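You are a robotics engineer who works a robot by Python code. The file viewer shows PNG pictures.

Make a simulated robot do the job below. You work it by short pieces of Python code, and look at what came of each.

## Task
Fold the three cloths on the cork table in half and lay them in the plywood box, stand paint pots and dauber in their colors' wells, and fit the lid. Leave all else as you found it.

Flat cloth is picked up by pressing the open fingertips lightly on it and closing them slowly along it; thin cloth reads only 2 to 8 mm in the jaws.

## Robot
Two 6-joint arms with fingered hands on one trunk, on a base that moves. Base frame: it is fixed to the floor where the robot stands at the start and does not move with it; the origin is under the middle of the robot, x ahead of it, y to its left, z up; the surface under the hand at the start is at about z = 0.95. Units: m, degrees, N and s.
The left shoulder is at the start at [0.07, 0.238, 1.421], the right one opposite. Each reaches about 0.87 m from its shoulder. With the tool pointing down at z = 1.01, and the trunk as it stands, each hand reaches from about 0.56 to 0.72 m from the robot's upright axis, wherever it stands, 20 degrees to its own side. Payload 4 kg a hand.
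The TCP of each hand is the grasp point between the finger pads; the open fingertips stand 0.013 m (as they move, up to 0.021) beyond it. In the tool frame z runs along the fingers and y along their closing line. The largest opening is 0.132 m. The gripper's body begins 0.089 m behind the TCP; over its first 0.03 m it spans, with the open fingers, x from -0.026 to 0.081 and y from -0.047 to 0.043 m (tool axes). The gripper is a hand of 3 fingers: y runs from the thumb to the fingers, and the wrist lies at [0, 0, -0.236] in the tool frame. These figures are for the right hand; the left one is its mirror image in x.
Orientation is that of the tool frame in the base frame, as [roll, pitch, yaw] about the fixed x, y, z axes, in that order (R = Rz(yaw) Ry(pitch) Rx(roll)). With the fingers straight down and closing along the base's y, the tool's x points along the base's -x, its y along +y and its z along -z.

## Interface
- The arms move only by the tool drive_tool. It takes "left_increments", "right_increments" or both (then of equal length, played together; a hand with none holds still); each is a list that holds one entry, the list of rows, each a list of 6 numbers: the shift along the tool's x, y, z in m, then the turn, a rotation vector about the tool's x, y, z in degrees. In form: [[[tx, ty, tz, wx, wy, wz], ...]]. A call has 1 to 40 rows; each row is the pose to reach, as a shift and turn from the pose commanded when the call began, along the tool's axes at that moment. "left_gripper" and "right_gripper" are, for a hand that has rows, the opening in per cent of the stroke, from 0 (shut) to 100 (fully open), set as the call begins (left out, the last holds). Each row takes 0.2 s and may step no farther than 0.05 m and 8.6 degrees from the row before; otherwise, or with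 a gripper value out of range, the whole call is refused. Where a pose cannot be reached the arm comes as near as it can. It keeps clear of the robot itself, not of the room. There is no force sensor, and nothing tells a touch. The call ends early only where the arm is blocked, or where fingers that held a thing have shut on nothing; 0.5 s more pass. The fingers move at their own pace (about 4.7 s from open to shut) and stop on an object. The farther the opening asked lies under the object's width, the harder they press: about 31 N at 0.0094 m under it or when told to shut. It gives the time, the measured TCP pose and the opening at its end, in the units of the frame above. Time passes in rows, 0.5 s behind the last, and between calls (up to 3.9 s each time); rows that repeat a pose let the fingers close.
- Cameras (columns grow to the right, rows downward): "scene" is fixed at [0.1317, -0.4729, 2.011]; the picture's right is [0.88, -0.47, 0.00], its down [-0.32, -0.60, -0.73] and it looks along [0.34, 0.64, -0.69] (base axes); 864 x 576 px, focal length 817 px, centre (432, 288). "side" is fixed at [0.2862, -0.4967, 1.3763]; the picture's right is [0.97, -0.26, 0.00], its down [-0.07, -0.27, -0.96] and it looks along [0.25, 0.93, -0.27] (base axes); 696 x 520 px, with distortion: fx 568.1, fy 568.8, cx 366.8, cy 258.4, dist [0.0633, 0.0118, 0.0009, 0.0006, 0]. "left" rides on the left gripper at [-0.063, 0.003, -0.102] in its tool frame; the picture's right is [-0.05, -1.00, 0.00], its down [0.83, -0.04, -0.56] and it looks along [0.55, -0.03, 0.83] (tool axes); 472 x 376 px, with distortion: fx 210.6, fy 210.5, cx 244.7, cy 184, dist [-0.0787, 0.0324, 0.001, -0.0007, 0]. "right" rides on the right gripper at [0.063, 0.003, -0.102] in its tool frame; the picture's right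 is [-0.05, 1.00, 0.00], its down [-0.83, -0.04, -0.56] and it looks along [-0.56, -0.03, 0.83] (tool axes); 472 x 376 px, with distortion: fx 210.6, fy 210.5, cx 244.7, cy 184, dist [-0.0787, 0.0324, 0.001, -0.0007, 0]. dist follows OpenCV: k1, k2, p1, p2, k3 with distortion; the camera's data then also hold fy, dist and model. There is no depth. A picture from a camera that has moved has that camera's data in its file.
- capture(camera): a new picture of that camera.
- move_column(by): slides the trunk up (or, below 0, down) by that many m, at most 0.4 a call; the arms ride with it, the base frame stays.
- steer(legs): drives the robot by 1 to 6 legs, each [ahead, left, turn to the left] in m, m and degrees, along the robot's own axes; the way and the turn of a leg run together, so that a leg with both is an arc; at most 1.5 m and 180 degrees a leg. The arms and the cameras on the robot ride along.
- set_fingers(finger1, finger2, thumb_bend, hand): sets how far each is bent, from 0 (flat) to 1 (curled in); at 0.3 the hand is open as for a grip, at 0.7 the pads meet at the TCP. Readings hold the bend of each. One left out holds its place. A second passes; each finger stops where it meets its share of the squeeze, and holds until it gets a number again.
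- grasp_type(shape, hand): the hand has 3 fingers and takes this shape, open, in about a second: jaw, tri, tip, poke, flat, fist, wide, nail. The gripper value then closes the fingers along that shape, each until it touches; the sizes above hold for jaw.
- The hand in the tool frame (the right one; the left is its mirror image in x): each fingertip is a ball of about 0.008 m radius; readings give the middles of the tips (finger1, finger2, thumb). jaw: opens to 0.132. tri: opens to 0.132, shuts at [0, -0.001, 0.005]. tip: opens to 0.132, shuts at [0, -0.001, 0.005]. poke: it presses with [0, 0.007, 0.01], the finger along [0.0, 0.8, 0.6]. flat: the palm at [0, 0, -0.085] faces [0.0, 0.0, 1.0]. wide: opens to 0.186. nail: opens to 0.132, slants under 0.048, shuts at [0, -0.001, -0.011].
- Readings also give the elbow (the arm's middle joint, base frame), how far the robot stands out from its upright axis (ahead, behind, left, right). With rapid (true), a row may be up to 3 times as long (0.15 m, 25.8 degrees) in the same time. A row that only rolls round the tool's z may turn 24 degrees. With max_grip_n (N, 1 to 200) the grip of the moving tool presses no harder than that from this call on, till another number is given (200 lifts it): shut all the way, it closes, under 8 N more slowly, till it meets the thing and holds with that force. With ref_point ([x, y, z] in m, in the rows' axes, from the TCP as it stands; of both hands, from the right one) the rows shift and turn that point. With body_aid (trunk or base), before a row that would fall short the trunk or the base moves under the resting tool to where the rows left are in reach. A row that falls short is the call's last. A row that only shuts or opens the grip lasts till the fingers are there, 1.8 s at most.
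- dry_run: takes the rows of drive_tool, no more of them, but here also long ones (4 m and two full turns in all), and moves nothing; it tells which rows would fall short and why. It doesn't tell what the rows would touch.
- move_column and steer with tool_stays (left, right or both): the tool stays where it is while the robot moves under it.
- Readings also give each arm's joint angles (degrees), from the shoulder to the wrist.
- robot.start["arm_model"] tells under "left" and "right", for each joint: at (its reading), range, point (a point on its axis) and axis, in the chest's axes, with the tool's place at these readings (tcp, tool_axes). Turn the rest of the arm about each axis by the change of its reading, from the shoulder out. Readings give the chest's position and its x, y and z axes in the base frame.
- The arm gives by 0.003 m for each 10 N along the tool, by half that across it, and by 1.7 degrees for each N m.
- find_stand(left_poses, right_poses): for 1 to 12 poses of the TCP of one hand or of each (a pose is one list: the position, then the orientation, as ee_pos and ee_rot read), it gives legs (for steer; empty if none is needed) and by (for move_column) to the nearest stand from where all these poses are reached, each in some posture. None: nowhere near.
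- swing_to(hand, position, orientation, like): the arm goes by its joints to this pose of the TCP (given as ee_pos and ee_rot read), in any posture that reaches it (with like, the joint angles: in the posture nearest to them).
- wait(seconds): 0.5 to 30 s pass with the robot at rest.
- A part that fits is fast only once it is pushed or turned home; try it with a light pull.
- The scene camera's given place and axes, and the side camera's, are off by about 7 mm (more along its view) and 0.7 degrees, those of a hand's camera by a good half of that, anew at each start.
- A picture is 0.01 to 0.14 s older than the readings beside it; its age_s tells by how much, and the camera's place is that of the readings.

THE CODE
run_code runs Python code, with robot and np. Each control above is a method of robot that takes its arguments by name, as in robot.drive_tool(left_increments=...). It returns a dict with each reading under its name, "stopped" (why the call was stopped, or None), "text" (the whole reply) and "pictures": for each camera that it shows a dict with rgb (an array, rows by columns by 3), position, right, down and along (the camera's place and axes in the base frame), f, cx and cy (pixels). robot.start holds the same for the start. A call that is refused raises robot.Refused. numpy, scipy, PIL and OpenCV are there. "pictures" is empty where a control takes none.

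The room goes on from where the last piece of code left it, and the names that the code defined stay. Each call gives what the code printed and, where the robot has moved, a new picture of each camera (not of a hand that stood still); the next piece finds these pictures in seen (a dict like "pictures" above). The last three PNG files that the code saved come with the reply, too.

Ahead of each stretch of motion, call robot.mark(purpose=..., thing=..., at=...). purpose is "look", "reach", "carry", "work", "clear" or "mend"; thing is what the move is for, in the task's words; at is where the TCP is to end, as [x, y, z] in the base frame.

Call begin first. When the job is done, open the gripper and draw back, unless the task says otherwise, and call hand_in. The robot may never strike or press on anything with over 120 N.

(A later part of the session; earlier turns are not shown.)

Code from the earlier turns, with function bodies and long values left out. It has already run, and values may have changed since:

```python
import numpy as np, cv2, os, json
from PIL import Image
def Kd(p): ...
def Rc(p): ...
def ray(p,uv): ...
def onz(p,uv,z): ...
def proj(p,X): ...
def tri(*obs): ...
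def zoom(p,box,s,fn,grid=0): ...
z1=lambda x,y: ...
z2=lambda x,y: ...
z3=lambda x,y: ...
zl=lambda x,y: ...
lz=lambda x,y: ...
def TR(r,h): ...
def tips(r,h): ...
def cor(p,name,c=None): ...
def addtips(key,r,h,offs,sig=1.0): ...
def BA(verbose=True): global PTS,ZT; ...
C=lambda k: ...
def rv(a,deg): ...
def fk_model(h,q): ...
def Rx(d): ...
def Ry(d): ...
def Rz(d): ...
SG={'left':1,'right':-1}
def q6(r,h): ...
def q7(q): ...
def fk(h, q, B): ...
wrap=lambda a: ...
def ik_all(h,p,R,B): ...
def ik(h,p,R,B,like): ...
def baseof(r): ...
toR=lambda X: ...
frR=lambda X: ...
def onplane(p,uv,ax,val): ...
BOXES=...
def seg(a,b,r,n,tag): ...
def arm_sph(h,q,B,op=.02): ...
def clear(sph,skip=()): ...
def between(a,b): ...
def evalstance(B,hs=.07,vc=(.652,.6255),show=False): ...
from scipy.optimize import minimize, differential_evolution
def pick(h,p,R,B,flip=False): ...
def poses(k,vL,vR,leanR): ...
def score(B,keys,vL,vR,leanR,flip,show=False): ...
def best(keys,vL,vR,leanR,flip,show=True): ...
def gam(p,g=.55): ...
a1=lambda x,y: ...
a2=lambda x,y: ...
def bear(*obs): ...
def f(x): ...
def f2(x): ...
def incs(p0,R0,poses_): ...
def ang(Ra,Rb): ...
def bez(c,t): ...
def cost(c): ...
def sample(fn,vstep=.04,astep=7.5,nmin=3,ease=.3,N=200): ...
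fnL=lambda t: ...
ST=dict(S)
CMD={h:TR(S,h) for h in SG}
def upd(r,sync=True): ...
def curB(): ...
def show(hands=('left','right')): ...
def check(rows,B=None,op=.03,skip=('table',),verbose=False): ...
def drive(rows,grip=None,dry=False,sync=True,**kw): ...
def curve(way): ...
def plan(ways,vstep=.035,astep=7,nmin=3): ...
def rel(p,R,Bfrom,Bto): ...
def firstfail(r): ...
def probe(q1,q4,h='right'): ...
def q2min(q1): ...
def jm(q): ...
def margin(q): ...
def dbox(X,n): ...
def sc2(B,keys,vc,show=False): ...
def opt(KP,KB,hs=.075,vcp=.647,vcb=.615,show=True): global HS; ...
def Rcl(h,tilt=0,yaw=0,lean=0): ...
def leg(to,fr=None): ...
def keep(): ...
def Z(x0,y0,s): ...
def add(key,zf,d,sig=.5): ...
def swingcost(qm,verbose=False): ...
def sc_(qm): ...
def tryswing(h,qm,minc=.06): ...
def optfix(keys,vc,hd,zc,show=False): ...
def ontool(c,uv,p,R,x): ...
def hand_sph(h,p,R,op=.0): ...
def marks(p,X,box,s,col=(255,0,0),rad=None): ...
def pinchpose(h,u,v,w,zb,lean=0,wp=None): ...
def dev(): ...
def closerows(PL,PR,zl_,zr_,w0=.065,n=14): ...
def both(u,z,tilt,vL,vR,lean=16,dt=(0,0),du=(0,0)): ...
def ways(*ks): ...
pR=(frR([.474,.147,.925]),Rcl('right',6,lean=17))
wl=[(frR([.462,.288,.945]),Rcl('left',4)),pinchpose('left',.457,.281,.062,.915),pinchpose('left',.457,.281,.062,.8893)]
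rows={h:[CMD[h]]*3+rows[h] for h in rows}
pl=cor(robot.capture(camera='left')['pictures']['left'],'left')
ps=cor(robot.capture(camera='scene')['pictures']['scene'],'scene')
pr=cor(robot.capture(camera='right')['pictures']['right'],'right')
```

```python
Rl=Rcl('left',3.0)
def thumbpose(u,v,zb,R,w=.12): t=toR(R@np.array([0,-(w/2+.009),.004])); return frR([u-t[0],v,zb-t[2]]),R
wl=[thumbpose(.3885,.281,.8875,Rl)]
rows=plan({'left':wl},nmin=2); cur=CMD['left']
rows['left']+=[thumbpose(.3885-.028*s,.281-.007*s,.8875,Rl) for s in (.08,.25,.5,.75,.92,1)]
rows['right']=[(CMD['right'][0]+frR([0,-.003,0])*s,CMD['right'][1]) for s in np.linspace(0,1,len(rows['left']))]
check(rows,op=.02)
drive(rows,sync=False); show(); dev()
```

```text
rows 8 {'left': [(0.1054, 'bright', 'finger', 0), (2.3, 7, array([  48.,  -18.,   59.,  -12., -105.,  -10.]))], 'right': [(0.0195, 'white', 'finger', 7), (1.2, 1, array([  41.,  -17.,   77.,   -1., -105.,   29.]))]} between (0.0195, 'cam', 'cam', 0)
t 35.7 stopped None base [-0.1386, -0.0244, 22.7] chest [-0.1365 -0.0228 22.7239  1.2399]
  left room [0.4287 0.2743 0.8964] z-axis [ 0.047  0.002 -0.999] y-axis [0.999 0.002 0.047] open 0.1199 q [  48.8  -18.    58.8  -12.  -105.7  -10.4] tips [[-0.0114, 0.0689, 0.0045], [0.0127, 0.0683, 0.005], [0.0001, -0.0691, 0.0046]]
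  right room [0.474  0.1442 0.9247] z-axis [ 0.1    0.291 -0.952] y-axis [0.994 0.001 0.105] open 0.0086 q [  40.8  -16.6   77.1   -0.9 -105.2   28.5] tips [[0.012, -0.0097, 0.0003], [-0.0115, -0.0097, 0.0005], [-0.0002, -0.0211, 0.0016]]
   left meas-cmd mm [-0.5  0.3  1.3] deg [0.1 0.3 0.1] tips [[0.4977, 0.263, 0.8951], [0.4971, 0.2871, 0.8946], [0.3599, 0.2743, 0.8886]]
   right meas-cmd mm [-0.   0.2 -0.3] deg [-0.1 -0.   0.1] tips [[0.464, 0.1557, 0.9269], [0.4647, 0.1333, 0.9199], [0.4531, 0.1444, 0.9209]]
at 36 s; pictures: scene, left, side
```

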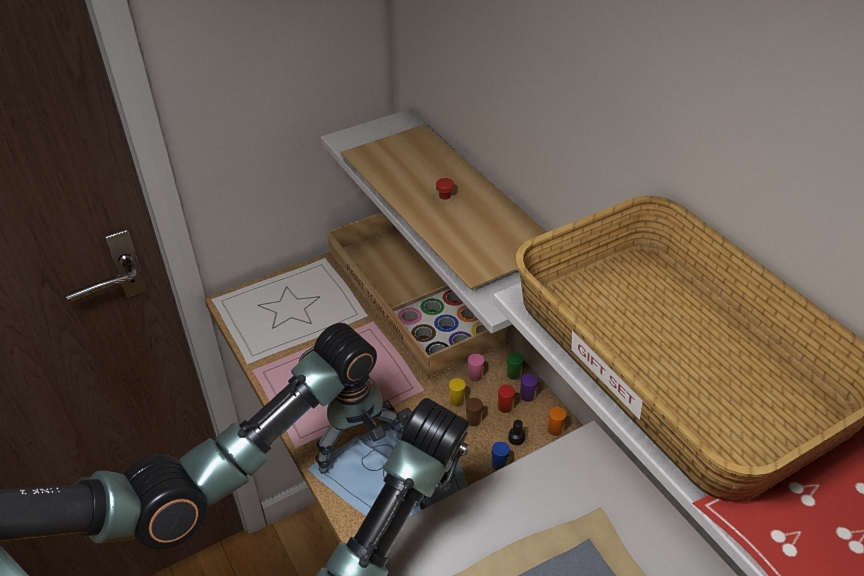

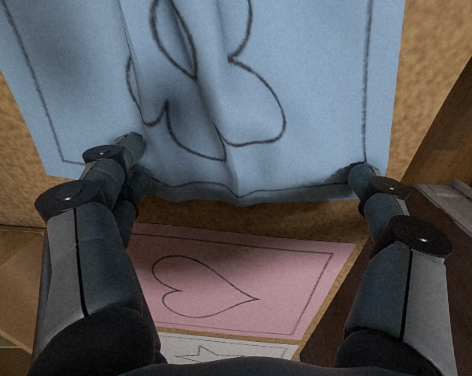

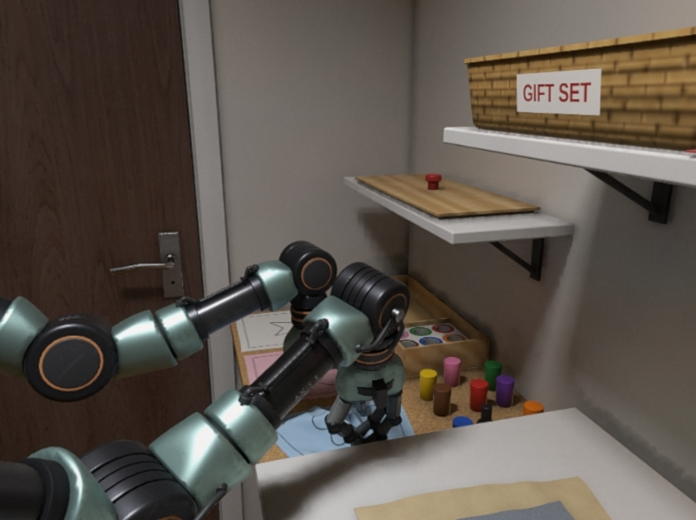

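```python
keep()
def cap(n): return cor(robot.capture(camera=n)['pictures'][n],n)
pl=cap('left'); pr=cap('right')
zoom(gam(pl,.6),(0,0,440,250),3.4,'z1.png',20)
zoom(gam(pr,.6),(40,0,380,240),4,'z2.png',20)
```

```text
kept 8 ['scene', 'right', 'left', 'side']
at 36 s; pictures: z1.png, z2.png
```

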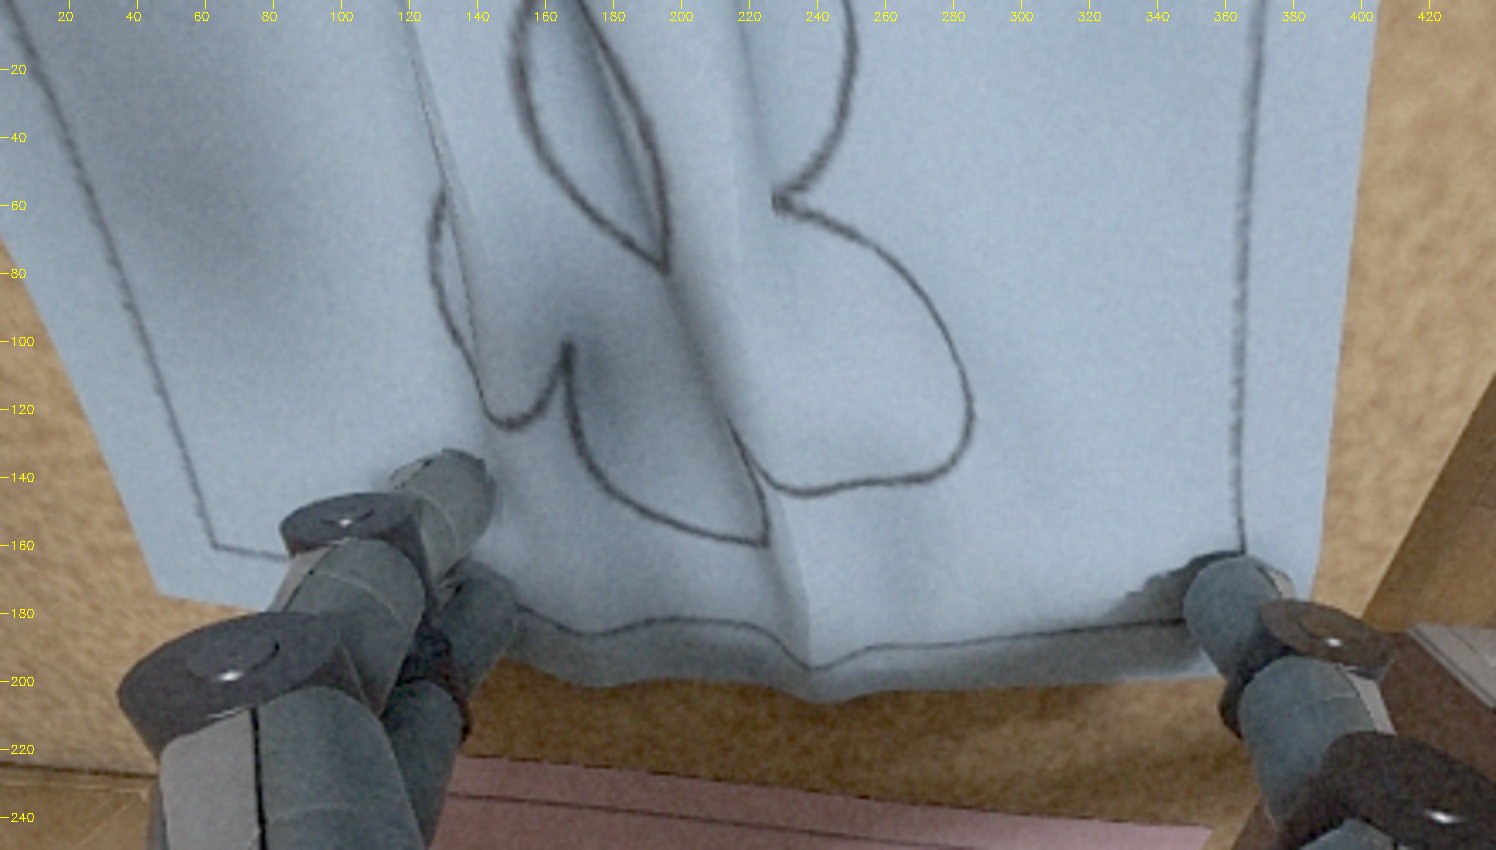

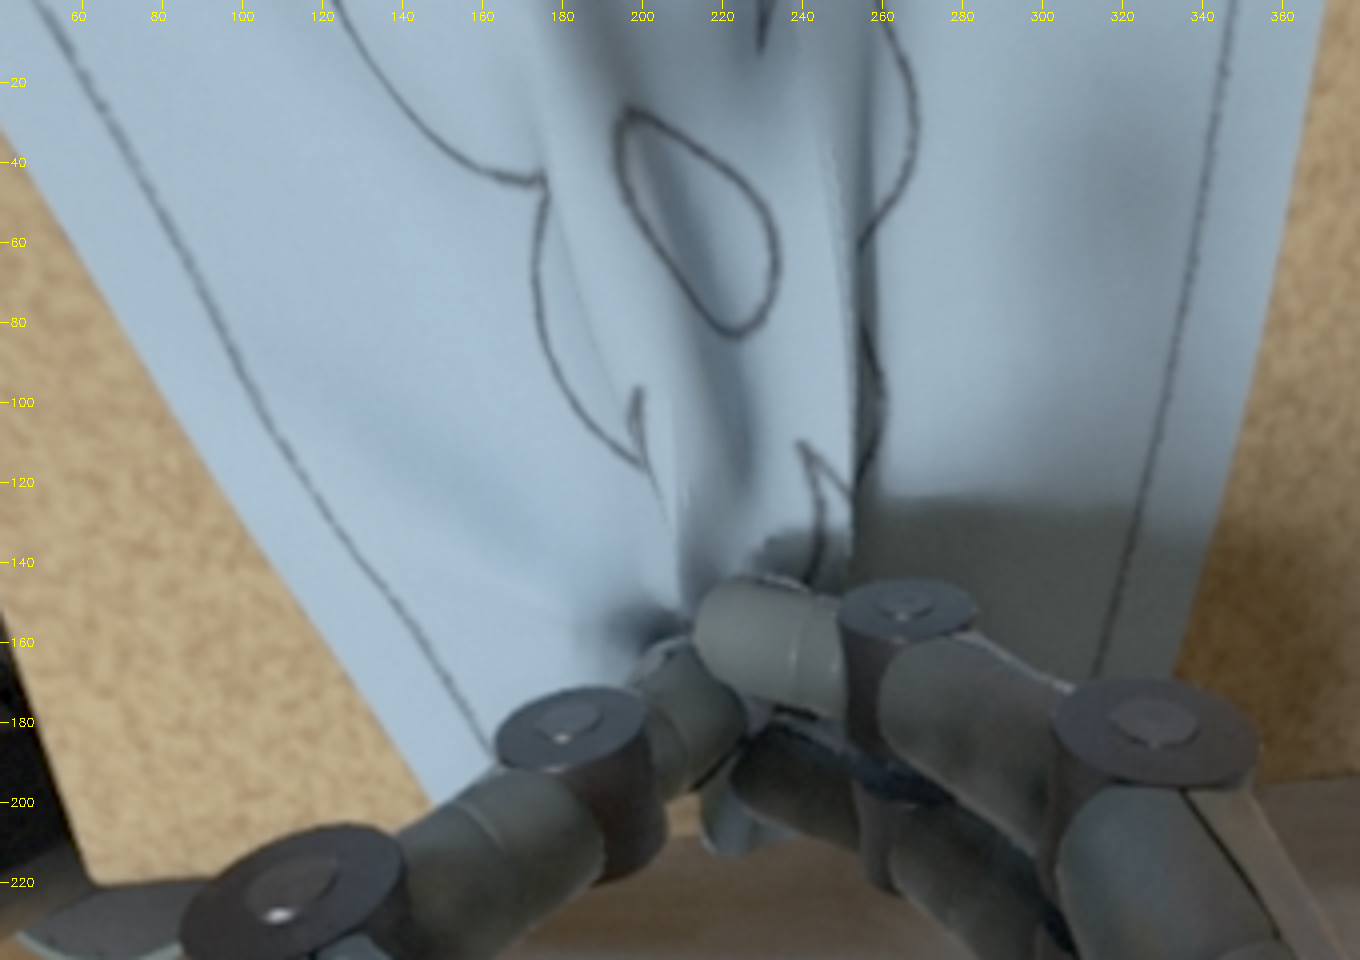

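```python
a_,b_=Z(0,0,3.4),Z(40,0,4)
for n,a,b in [('circle',(665,272),(630,108)),('fn3',(568,343),(761,52)),('fn1',(778,202),(545,180))]: X,e=tri((pl,a_(*a)),(pr,b_(*b))); print(n,toR(X),e)
for n,uv,z in [('far corner',(160,596),0),('far inner',(215,545),0),('near inner',(1243,600),0),('near edge',(1318,550),0),('left edge near',(1200,678),0),('ridge end',(820,702),.012),('ridge line',(812,668),.012),('valley line',(700,620),.004),('valley edge',(690,677),.004),('far ridge',(595,686),.012),('petal tip',(767,545),.008),('petal',(690,528),.006)]:
    print(n,toR(onz(pl,a_(*uv),ZT+z)))
```

```text
circle [0.452  0.2242 0.9109] [array([-0.5,  0.7]), array([-0.3,  0.6])]
fn3 [0.4706 0.2365 0.8961] [array([-0.5,  1. ]), array([-0.4,  1. ])]
fn1 [0.4393 0.2165 0.9095] [array([-0.7,  0.8]), array([-0.4,  0.6])]
far corner [0.5717 0.2948 0.8833]
far inner [0.5536 0.2813 0.8833]
near inner [0.3536 0.2761 0.8833]
near edge [0.344  0.2645 0.8833]
left edge near [0.3555 0.2948 0.8833]
ridge end [0.4313 0.2986 0.8953]
ridge line [0.4332 0.2907 0.8953]
valley line [0.4552 0.2875 0.8873]
valley edge [0.4579 0.3015 0.8873]
far ridge [0.4743 0.2992 0.8953]
petal tip [0.4421 0.2685 0.8913]
petal [0.4557 0.2673 0.8893]
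at 36 s; pictures: none, as the robot has not moved
```

```python
up=(CMD['left'][0]+np.array([0,0,.014]),CMD['left'][1])
r1=[(CMD['left'][0]+np.array([0,0,.008]),CMD['left'][1])]
wl=[up,pinchpose('left',.45,.277,.04,.918),pinchpose('left',.453,.277,.04,.908),pinchpose('left',.453,.277,.04,.8873)]
f_=curve([CMD['left']]+wl); rows={'left':[f_(t) for t in np.r_[.15,.26,np.linspace(.32,.72,10),.8,.87,.93,.98,1]]}
check(rows,op=.04)
robot.mark(purpose='mend',thing='blue cloth',at=[float(v) for v in wl[-1][0]])
drive(rows,{'left':.04},sync=False); show(); dev()
```

```text
rows 17 {'left': [(0.1018, 'shelf', 'wrist', 10), (2.4, 0, array([  49.,  -18.,   60.,  -12., -107.,  -11.]))]} between (0.004, 'cam', 'cam', 8)
t 39.9 stopped None base [-0.1386, -0.0244, 22.7] chest [-0.1371 -0.0231 22.7239  1.24  ]
  left room [0.4541 0.2771 0.8949] z-axis [ 0.014 -0.002 -1.   ] y-axis [1.    0.002 0.014] open 0.04 q [ 58.7 -16.6  40.5  -8.5 -99.3  -7.4] tips [[-0.0118, 0.0281, 0.0055], [0.0118, 0.0276, 0.0052], [0.0004, -0.0291, 0.004]]
  right room [0.4737 0.1436 0.9251] z-axis [ 0.1    0.291 -0.952] y-axis [0.994 0.001 0.105] open 0.0086 q [  40.8  -16.6   77.1   -0.9 -105.3   28.5] tips [[0.012, -0.0097, 0.0003], [-0.0115, -0.0097, 0.0005], [-0.0002, -0.0211, 0.0016]]
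   left meas-cmd mm [0.4 0.1 2.9] deg [-0.1 -0.2  0.1] tips [[0.4823, 0.2654, 0.8898], [0.4818, 0.289, 0.8901], [0.4251, 0.2775, 0.8905]]
   right meas-cmd mm [-0.3 -0.4  0.1] deg [-0.1 -0.   0.1] tips [[0.4637, 0.1551, 0.9273], [0.4645, 0.1327, 0.9203], [0.4529, 0.1438, 0.9213]]
at 40 s; pictures: scene, left, side
```

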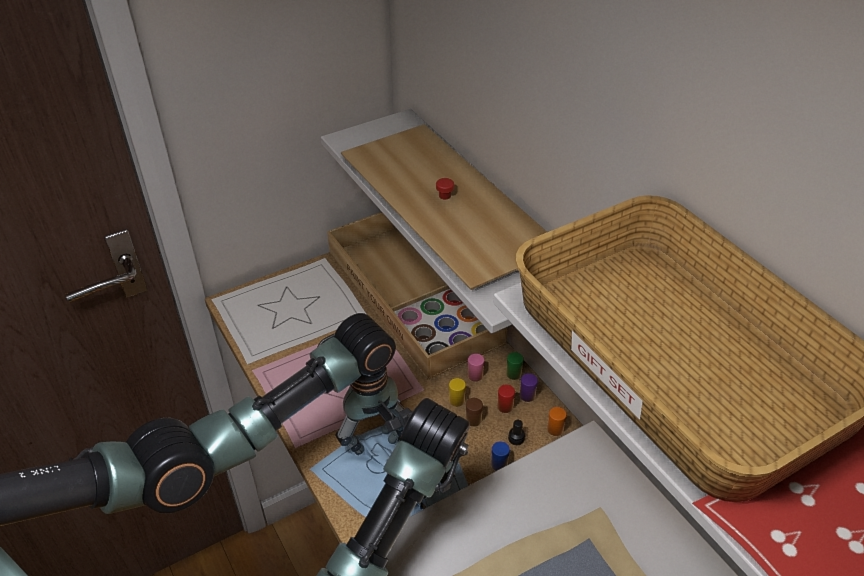

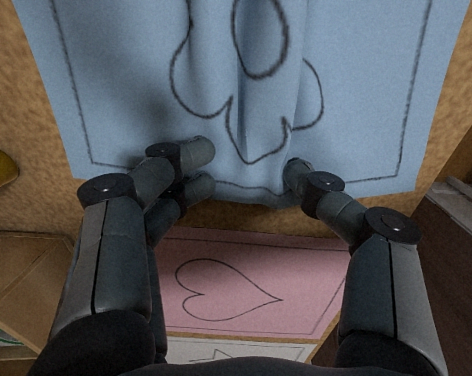

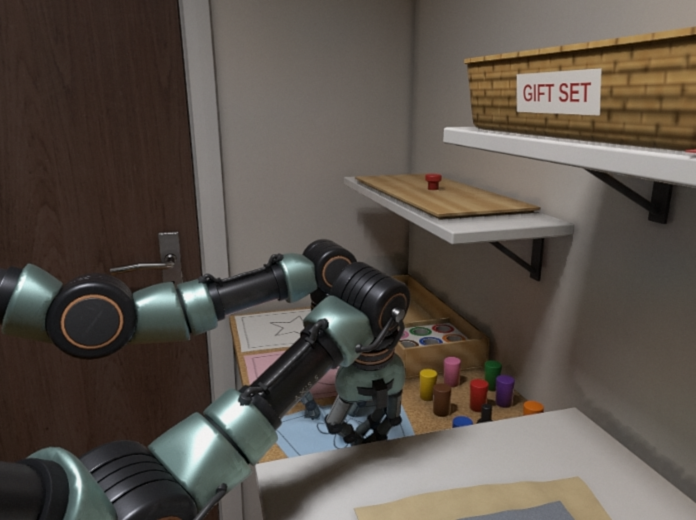

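```python
p=pinchpose('left',.453,.277,.04,.8878)
robot.mark(purpose='work',thing='blue cloth',at=[float(v) for v in p[0]])
drive({'left':[p]*12},{'left':0},sync=False); show(); dev()
```

```text
t 44.4 stopped None base [-0.1386, -0.0244, 22.7] chest [-0.1363 -0.0226 22.7239  1.2399]
  left room [0.4544 0.277  0.8926] z-axis [ 0.014 -0.003 -1.   ] y-axis [1.    0.002 0.014] open 0.0081 q [ 58.5 -16.6  40.7  -8.5 -99.2  -7.4] tips [[-0.0118, -0.0031, 0.0014], [0.0117, -0.0031, 0.0022], [0.0004, -0.0173, 0.001]]
  right room [0.4741 0.1441 0.9249] z-axis [ 0.1    0.291 -0.952] y-axis [0.994 0.001 0.105] open 0.0086 q [  40.8  -16.6   77.2   -0.9 -105.3   28.5] tips [[0.0116, -0.0088, 0.0005], [-0.0115, -0.0097, 0.0005], [-0.0002, -0.0211, 0.0016]]
   left meas-cmd mm [0.7 0.  0.1] deg [-0.2 -0.2  0.1] tips [[0.4513, 0.2652, 0.8912], [0.4513, 0.2887, 0.8903], [0.4371, 0.2774, 0.8914]]
   right meas-cmd mm [ 0.1  0.1 -0.1] deg [-0.1 -0.   0.1] tips [[0.4651, 0.1553, 0.9269], [0.4649, 0.1332, 0.9201], [0.4533, 0.1443, 0.9211]]
at 44 s; pictures: scene, left, side
```

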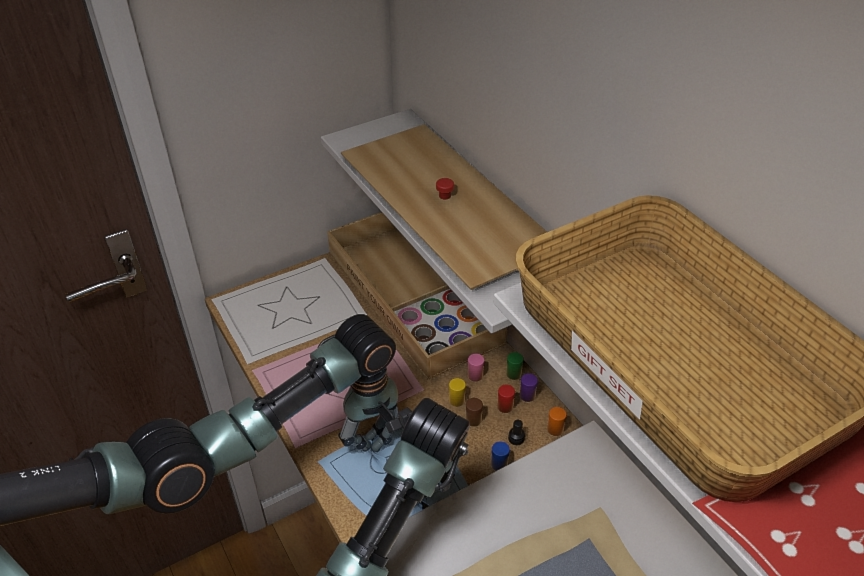

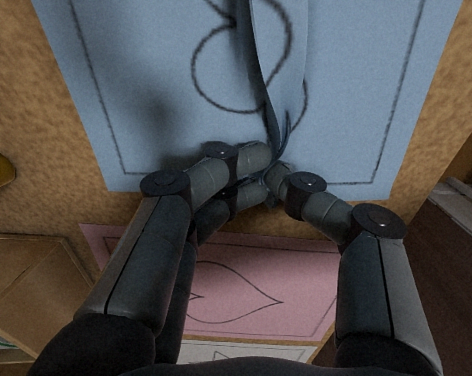

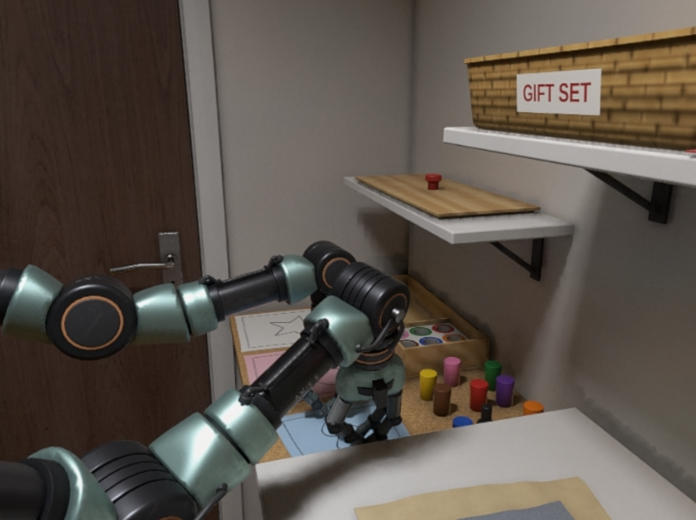

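```python
keep()
def pinchoff(h):
    t=np.array(ST[h+'_fingertips']); return np.array([0,((t[0,1]+t[1,1])/2+t[2,1])/2,((t[0,2]+t[1,2])/2+t[2,2])/2])
OFF={h:pinchoff(h) for h in SG}; print(OFF)
def hold(u,vc,z,tilt,sep=.144,lean=19,leanL=0,dz=0,yawR=0):
    o={}
    for h in SG:
        R=Rcl(h,tilt,lean=lean if h=='right' else leanL)@Rz(yawR if h=='right' else 0)
        o[h]=(frR([u,vc+SG[h]*sep/2,z-SG[h]*dz/2])-R@OFF[h],R)
    return o
W=ways(hold(.462,.212,.94,6,.139,18,dz=.018),hold(.49,.214,.99,14,.143,19,dz=.004),hold(.535,.216,1.035,26))
rows=plan(W,vstep=.016,astep=4); check(rows,op=0); drive(rows,dry=True)
```

```text
kept 9 ['scene', 'right', 'left', 'side']
{'left': array([ 0.    , -0.0102,  0.0014]), 'right': array([ 0.    , -0.0152,  0.0011])}
  rows 14 {'left': [(0.0547, 'shelf', 'palm', 13), (6.2, 2, array([  58.,  -17.,   44.,   -8., -100.,   -8.]))], 'right': [(0.02, 'white', 'finger', 0), (1.5, 0, array([  41.,  -17.,   78.,   -1., -106.,   29.]))]} between (0.0162, 'cam', 'cam', 13)
  DRY every row is in reach
left fingertips at the last pose, as now bent (base frame): [[0.53, 0.299, 1.038], [0.528, 0.323, 1.037], [0.517, 0.31, 1.032]]
right fingertips at the last pose, as now bent (base frame): [[0.532, 0.177, 1.042], [0.536, 0.155, 1.034], [0.524, 0.166, 1.032]]
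at 44 s; pictures: scene, side
```

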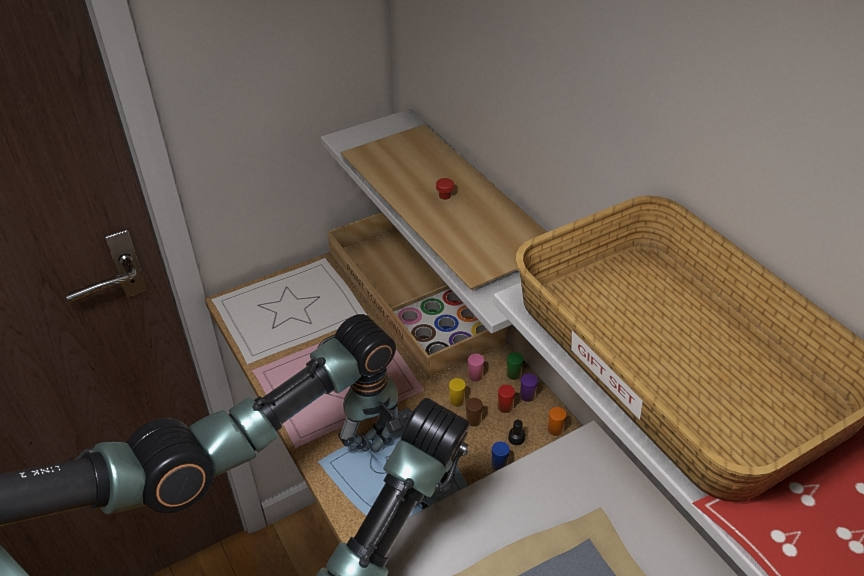

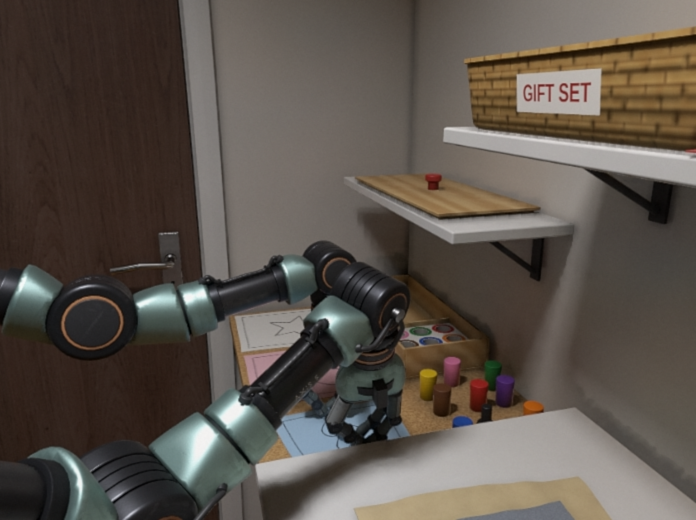

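```python
robot.mark(purpose='work',thing='blue cloth',at=[float(v) for v in frR([.535,.216,1.035])])
drive(rows,sync=False); show(); dev()
```

```text
t 47.6 stopped None base [-0.1386, -0.0244, 22.7] chest [-0.1362 -0.0225 22.7239  1.2399]
  left room [0.5438 0.2864 1.0416] z-axis [ 0.437 -0.    -0.9  ] y-axis [0.9   0.004 0.437] open 0.0075 q [ 64.8 -16.7  52.2  -4.1 -91.9  -7.7] tips [[-0.0118, -0.0031, 0.0014], [0.0117, -0.0031, 0.0022], [0.0004, -0.0173, 0.001]]
  right room [0.5481 0.1446 1.043 ] z-axis [ 0.412  0.329 -0.849] y-axis [ 0.901 -0.006  0.435] open 0.0088 q [ 49.3 -16.3  81.1  -6.  -99.4  23. ] tips [[0.0121, -0.01, 0.0005], [-0.0118, -0.0086, 0.0004], [0.0006, -0.0205, 0.0018]]
   left meas-cmd mm [ 0.2 -1.6  0.9] deg [-0.1  0.1  0.2] tips [[0.5416, 0.2746, 1.039], [0.5419, 0.2981, 1.0382], [0.5286, 0.2867, 1.0331]]
   right meas-cmd mm [-0.1  0.9  0.5] deg [ 0.4  0.2 -0.2] tips [[0.5377, 0.1562, 1.0418], [0.5422, 0.1336, 1.0354], [0.5303, 0.1459, 1.0327]]
at 48 s; pictures: scene, right, left, side
```

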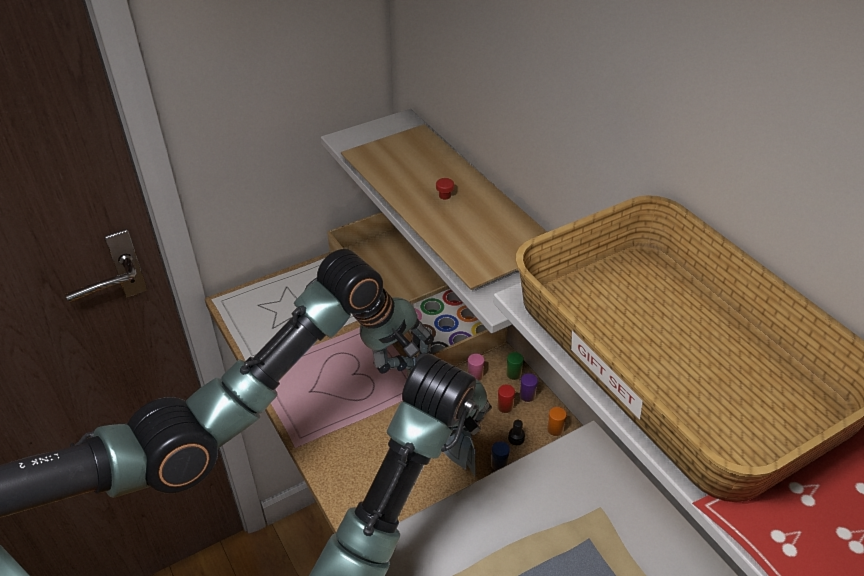

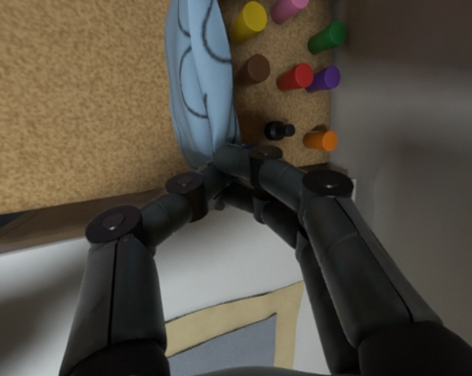

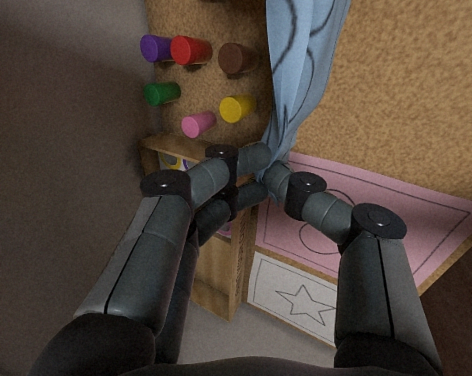

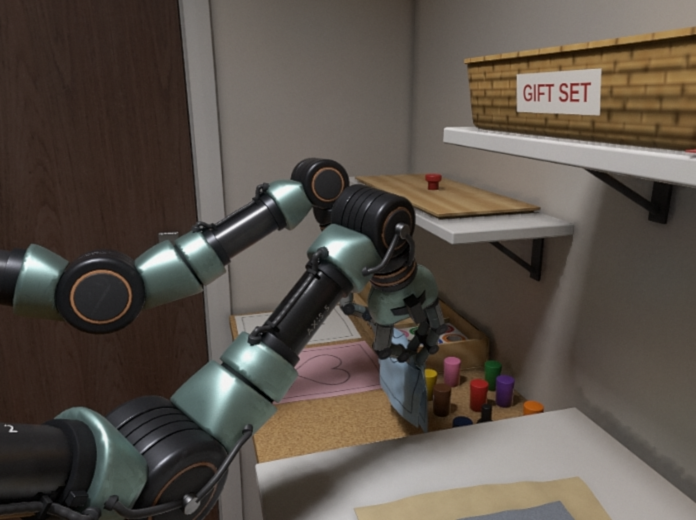

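```python
keep()
ps=cap('side'); zoom(gam(ps,.6),(330,290,480,450),6,'z1.png',20)
a=gam(cap('right'),.6)['rgb'][0:230,130:330]; b=gam(cap('left'),.6)['rgb'][0:230,200:400]
Image.fromarray(np.hstack([a,b])).resize((1600,920),Image.BICUBIC).save('z2.png')
print([onplane(ps,uv,0,.54) for uv in [(428,431),(405,420),(382,392)]])
```

```text
kept 10 ['scene', 'right', 'left', 'side']
[array([0.54  , 0.1001, 0.948 ]), array([0.54  , 0.1829, 0.9149]), array([0.54  , 0.2879, 0.9042])]
at 48 s; pictures: z1.png, z2.png
```

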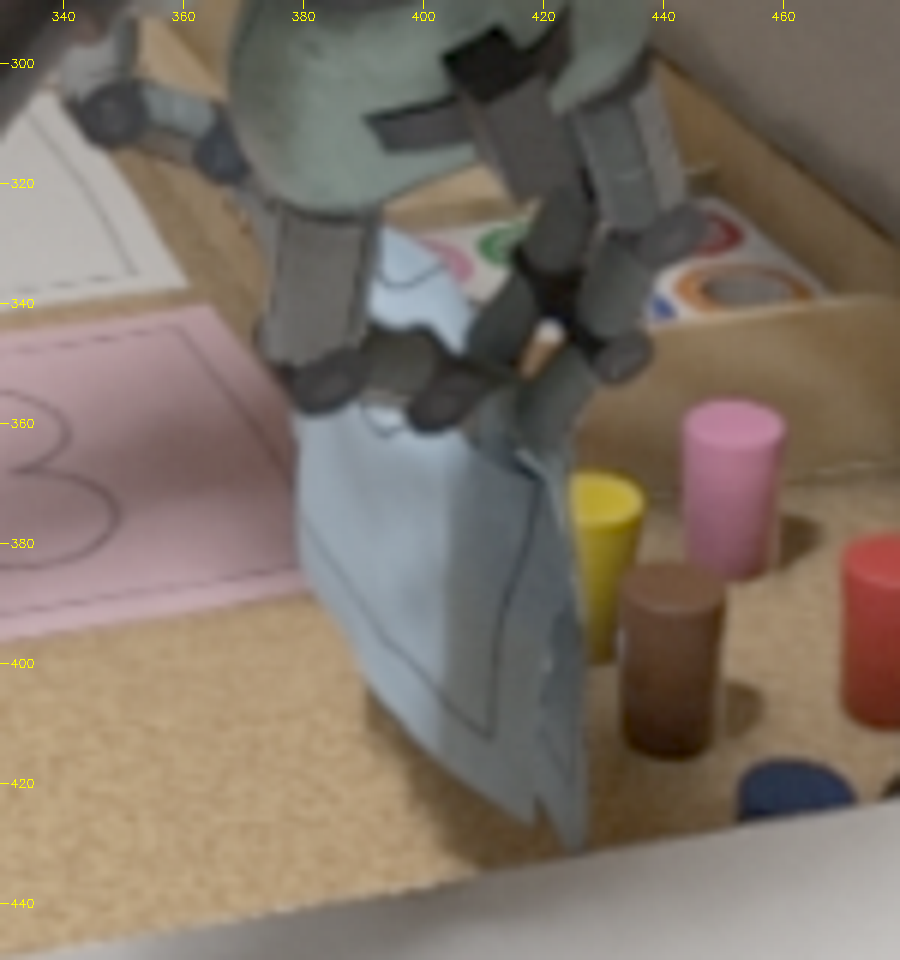

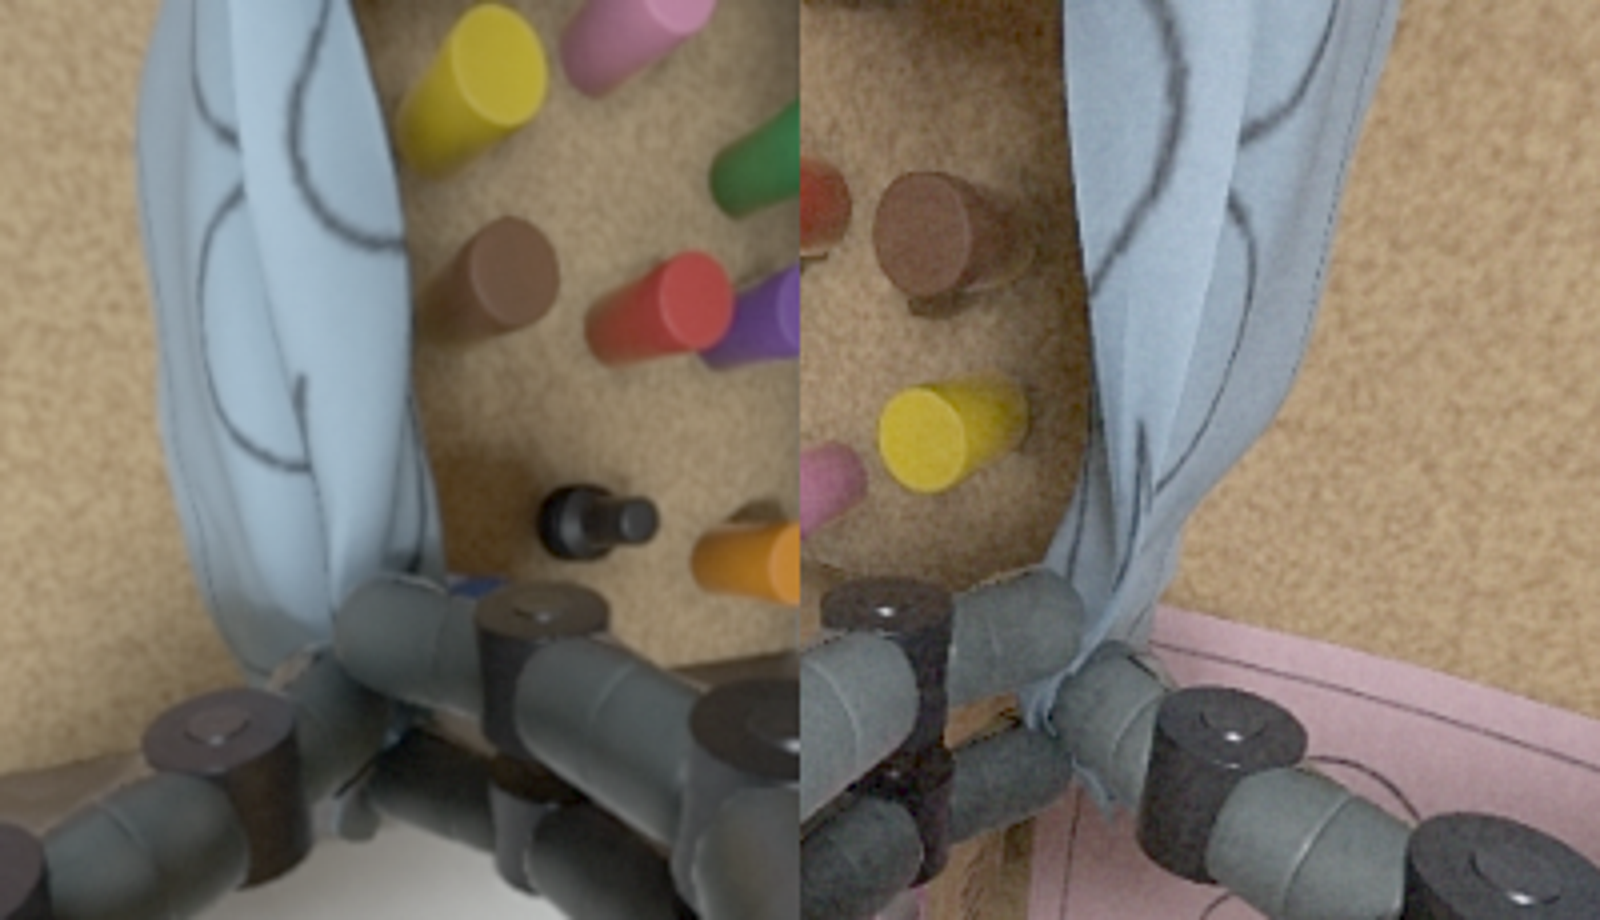

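```python
zs1=Z(360,230,6); c1=C('1side')
print([onplane(c1,zs1(*uv),0,.772) for uv in[(1022,280),(1080,303)]])
print([onplane(c1,zs1(*uv),1,.236) for uv in[(1022,255),(775,74)]], 'bottom',onplane(ps,(426,431),1,.12),onplane(ps,(419,427),1,.125))
print('bracket 2',[onplane(C('3left'),uv,0,.775) for uv in[(28,338),(38,345)]])
def clear(sph,skip=()):
    X=toR(np.array([s[0] for s in sph])); r=np.array([s[1] for s in sph]); best=(9,None,None)
    for n,(lo,hi) in BOXES.items():
        if n in skip: continue
        if n in('br1','br2'):
            d=np.linalg.norm(np.maximum(0,np.maximum(np.array(lo)-X,X-np.array(hi))),axis=1)
            dd=((1.100+(.772-X[:,0])*.74)-X[:,2])/1.244
            dv=np.maximum(0,np.maximum(lo[1]-X[:,1],X[:,1]-hi[1])); d=np.maximum(d,np.hypot(np.maximum(dd,0),dv))-r
        else: d=np.linalg.norm(np.maximum(0,np.maximum(np.array(lo)-X,X-np.array(hi))),axis=1)-r
        i=d.argmin()
        if d[i]<best[0]: best=(round(float(d[i]),4),n,sph[i][2])
    return best
BOXES['br1']=([.66,.222,1.095],[.78,.25,1.19]); BOXES['br2']=([.66,.622,1.095],[.78,.652,1.19])
def sc3(B,keys,show=False):
    w=99
    for k in keys:
        sp={}
        for h,(p,R) in k.items():
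            q=pick(h,p,R,B)
            if q is None: return -99
            w=min(w,jm(q))
            if h=='left':
                f=fk(h,q,B); e=f['R2'][:,1]; X=toR(np.array([f['E']+.02*e,.8*f['E']+.2*f['S'],.6*f['E']+.4*f['S'],.8*f['E']+.2*f['W']]))
                w=min(w,(min(dbox(X,'handle').min(),dbox(X,'frame').min())-.055)*400,(.79-.075-toR(f['S'])[1])*400)
            if show: sp[h]=arm_sph(h,q,B,0); print('  ',toR(p).round(3),h,q.round(0),round(jm(q),1),clear(sp[h],('table',)))
        if show: print('     ',between(sp['left'],sp['right']))
    return w
VB=.638
def boxkeys(lean,leanL,sep=.14): return [hold(.70,VB,1.05,62,sep,lean,leanL),hold(.742,VB,.995,61,sep,lean,leanL),hold(.69,VB,.94,40,sep,lean,leanL)]
for lean,leanL in((20,0),(24,3),(27,6)):
    K=boxkeys(lean,leanL)
    s=differential_evolution(lambda x:-sc3(np.r_[x,1.24],K),[(-.2,.05),(.33,.48),(18,28)],maxiter=40,popsize=10,seed=1,tol=.005,polish=False); print(lean,leanL,s.x,-s.fun)
    if lean==24: sc3(np.r_[s.x,1.24],K,True)
```

```text
[array([0.772 , 0.2427, 1.0971]), array([0.772 , 0.2165, 1.099 ])]
[array([0.7668, 0.236 , 1.1065]), array([0.6908, 0.236 , 1.1613])] bottom [0.546  0.12   0.9345] [0.5377 0.125  0.9391]
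bracket 2 [array([0.775 , 0.6217, 1.0995]), array([0.775 , 0.6504, 1.0994])]
20 0 [-0.0776  0.424  22.6989] 4.457524241343318
24 3 [-0.0815  0.4197 21.0104] 6.3916949858545316
   [0.704 0.708 1.06 ] left [ 50. -19.  63.  -6. -52.  -9.] 6.4 (0.0171, 'shelf', 'palm')
   [0.706 0.568 1.064] right [ 38. -15.  85.  -7. -59.   6.] 6.4 (0.0168, 'shelf', 'rings')
      (0.0189, 'cam', 'cam')
   [0.746 0.708 1.005] left [ 61. -17.  35.  -6. -35.  -4.] 8.3 (0.0157, 'back', 'tip')
   [0.749 0.568 1.009] right [ 42. -11.  69.  -3. -48.   7.] 23.3 (0.0095, 'back', 'tip')
      (0.0189, 'cam', 'cam')
   [0.697 0.708 0.948] left [ 63. -17.  31.  -8. -55.  -3.] 6.4 (0.0149, 'bfront', 'finger')
   [0.701 0.568 0.95 ] right [ 43. -10.  69.   1. -67.  14.] 24.4 (0.0208, 'bfront', 'finger')
      (0.0189, 'cam', 'cam')
27 6 [-0.0865  0.4199 19.0863] 7.787851292026755
at 48 s; pictures: none, as the robot has not moved
```

```python
LE,LL,SEP=24,3,.14
H=lambda u,v,z,t:hold(u,v,z,t,SEP,LE,LL)
K=[H(.695,VB,1.056,64),H(.742,VB,.995,61),H(.69,VB,.94,40)]
B=curB()
s=differential_evolution(lambda x:-sc3(np.r_[x,B[2],1.24],K),[(-.2,.05),(.33,.48)],maxiter=40,popsize=10,seed=1,tol=.002,polish=False); BBX=np.r_[s.x,B[2],1.24]; print(BBX,-s.fun); sc3(BBX,K,True)
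A={h:rel(*K[0][h],BBX,B) for h in SG}; print({h:toR(A[h][0]) for h in SG})
Ac=toR(sum(A[h][0]+A[h][1]@OFF[h] for h in SG)/2); print(Ac)
rows=plan(ways(hold(.575,.208,1.056,44,.14,22,1.5),A),vstep=.016,astep=5); check(rows,op=0); drive(rows,dry=True)
QA={h:pick(h,*A[h],B) for h in SG}
for t in np.linspace(0,1,9):
    Bt=B+(BBX-B)*t; print(round(t,2),[clear(arm_sph(h,QA[h],Bt,0)) for h in SG])
```

```text
[-0.0783  0.4084 22.7239  1.24  ] 3.242233584422605
   [0.698 0.708 1.066] left [ 49. -20.  65.  -5. -51. -11.] 3.2 (0.0145, 'shelf', 'palm')
   [0.701 0.568 1.07 ] right [ 36. -16.  88.  -9. -58.   6.] 3.2 (0.0149, 'shelf', 'palm')
      (0.0189, 'cam', 'cam')
   [0.746 0.708 1.005] left [ 63. -17.  30.  -4. -33.  -5.] 5.8 (0.0157, 'back', 'tip')
   [0.749 0.568 1.009] right [ 41. -10.  71.  -4. -49.   9.] 24.5 (0.0095, 'back', 'tip')
      (0.0189, 'cam', 'cam')
   [0.697 0.708 0.948] left [ 67. -17.  24.  -7. -52.  -4.] 3.2 (0.0149, 'bfront', 'finger')
   [0.701 0.568 0.95 ] right [ 42. -10.  70.   0. -67.  15.] 25.6 (0.0208, 'bfront', 'finger')
      (0.0189, 'cam', 'cam')
{'left': array([0.6223, 0.2798, 1.0657]), 'right': array([0.6249, 0.1395, 1.07  ])}
[0.6191 0.2099 1.0559]
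  rows 11 {'left': [(0.039, 'shelf', 'finger', 6), (1.1, 10, array([ 49., -20.,  65.,  -5., -51., -11.]))], 'right': [(0.0441, 'shelf', 'finger', 5), (1.1, 10, array([ 36., -16.,  88.,  -9., -58.,   6.]))]} between (0.016, 'cam', 'cam', 2)
  DRY left hand would fall short: row 8, 9, 10, 11 (row 8: the arm would meet the robot's body; short by 0.01 m and 5.0 degrees; the last pose is in reach with the trunk moved by -0.1 m; with body_aid the robot looks for a place from which the rows are in reach)
left fingertips at the last pose, as now bent (base frame): [[0.612, 0.294, 1.062], [0.61, 0.318, 1.062], [0.604, 0.306, 1.05]]
right fingertips at the last pose, as now bent (base frame): [[0.609, 0.176, 1.063], [0.619, 0.154, 1.06], [0.611, 0.165, 1.052]]
0.0 [(0.0424, 'shelf', 'finger'), (0.0462, 'shelf', 'finger')]
0.12 [(0.0406, 'shelf', 'palm'), (0.0339, 'shelf', 'palm')]
0.25 [(0.0343, 'shelf', 'palm'), (0.0281, 'shelf', 'palm')]
0.38 [(0.029, 'shelf', 'palm'), (0.0242, 'shelf', 'palm')]
0.5 [(0.0249, 'shelf', 'palm'), (0.0197, 'shelf', 'palm')]
0.62 [(0.0206, 'shelf', 'palm'), (0.0164, 'shelf', 'palm')]
0.75 [(0.0168, 'shelf', 'palm'), (0.015, 'shelf', 'palm')]
0.88 [(0.0148, 'shelf', 'palm'), (0.0149, 'shelf', 'palm')]
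1.0 [(0.0145, 'shelf', 'palm'), (0.0149, 'shelf', 'palm')]
at 48 s; pictures: scene, side
```

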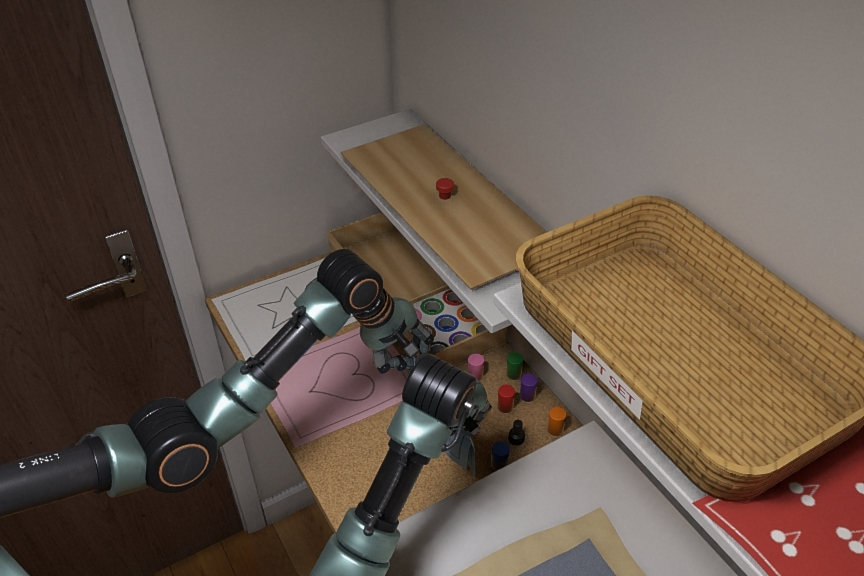

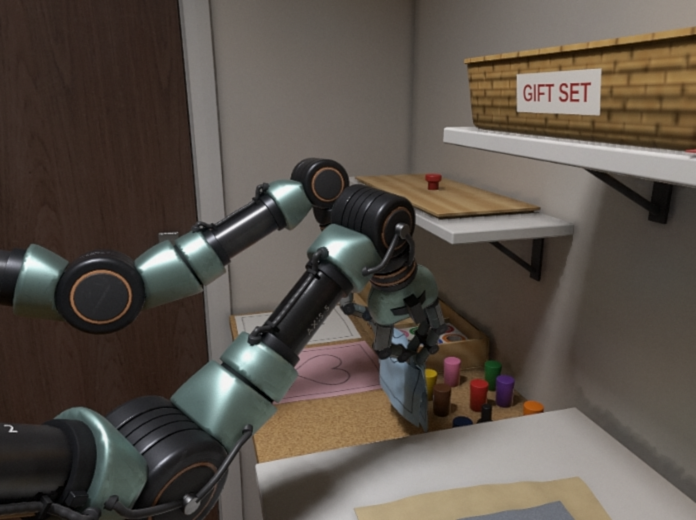

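```python
def probe(q1,q4,h):
    qc=q6(ST,h); B=curB(); F=lambda q:(lambda f_:(f_['p'],f_['R']))(fk(h,q,B))
    qa=qc.copy(); qa[1]=-5; qb=qc.copy(); qb[:3]=[q1,-5,q4]; qb[4]=-70
    Q=[qc+(qa-qc)*t for t in(.5,1)]+[qa+(qb-qa)*t for t in np.linspace(0,1,5)[1:]]
    for q2 in np.arange(-8,-24,-.5):
        q=qb.copy(); q[1]=q2; Q.append(q)
    r=robot.dry_run(**{h+'_increments':[incs(*F(qc),[F(q) for q in Q])]}); ff=firstfail(r)
    return (Q[ff[0]-1].round(1)[1],ff[1][-14:]) if ff else None
for h in SG:
    for q4 in (35,60,85): print(h,q4,[(q1,probe(q1,q4,h)) for q1 in (30,40,50,55,60,65)])
print([pick('left',*rows['left'][i],B).round(1) for i in (6,7,8)])
```

```text
left 35 [(30, (np.float64(-14.5), "e robot's body")), (40, (np.float64(-17.5), "e robot's body")), (50, (np.float64(-19.5), "e robot's body")), (55, (np.float64(-20.5), "e robot's body")), (60, (np.float64(-21.5), "e robot's body")), (65, (np.float64(-22.5), "e robot's body"))]
left 60 [(30, (np.float64(-14.5), "e robot's body")), (40, (np.float64(-17.0), "e robot's body")), (50, (np.float64(-19.5), "e robot's body")), (55, (np.float64(-20.5), "e robot's body")), (60, (np.float64(-21.5), "e robot's body")), (65, (np.float64(-22.5), "e robot's body"))]
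left 85 [(30, (np.float64(-14.5), "e robot's body")), (40, (np.float64(-17.0), "e robot's body")), (50, (np.float64(-19.5), "e robot's body")), (55, (np.float64(-20.5), "e robot's body")), (60, (np.float64(-21.5), "e robot's body")), (65, (np.float64(-22.5), "e robot's body"))]
right 35 [(30, (np.float64(-15.5), "e robot's body")), (40, (np.float64(-19.0), "e robot's body")), (50, (np.float64(-21.5), "e robot's body")), (55, (np.float64(-22.5), "e robot's body")), (60, (np.float64(-21.0), ' the other arm')), (65, (np.float64(-18.5), ' the other arm'))]
right 60 [(30, (np.float64(-15.5), "e robot's body")), (40, (np.float64(-18.5), "e robot's body")), (50, (np.float64(-21.5), "e robot's body")), (55, (np.float64(-22.5), "e robot's body")), (60, (np.float64(-23.0), "e robot's body")), (65, None)]
right 85 [(30, (np.float64(-15.5), "e robot's body")), (40, (np.float64(-18.5), "e robot's body")), (50, (np.float64(-21.5), "e robot's body")), (55, (np.float64(-22.5), "e robot's body")), (60, (np.float64(-23.5), "e robot's body")), (65, None)]
[array([ 53. , -19.6,  65.3,  -6.2, -67.8,  -9.6]), array([ 51.3, -19.7,  65.6,  -5.9, -61.9, -10. ]), array([ 49.9, -19.7,  65.3,  -5.4, -56.3, -10.3])]
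at 48 s; pictures: scene, side
```

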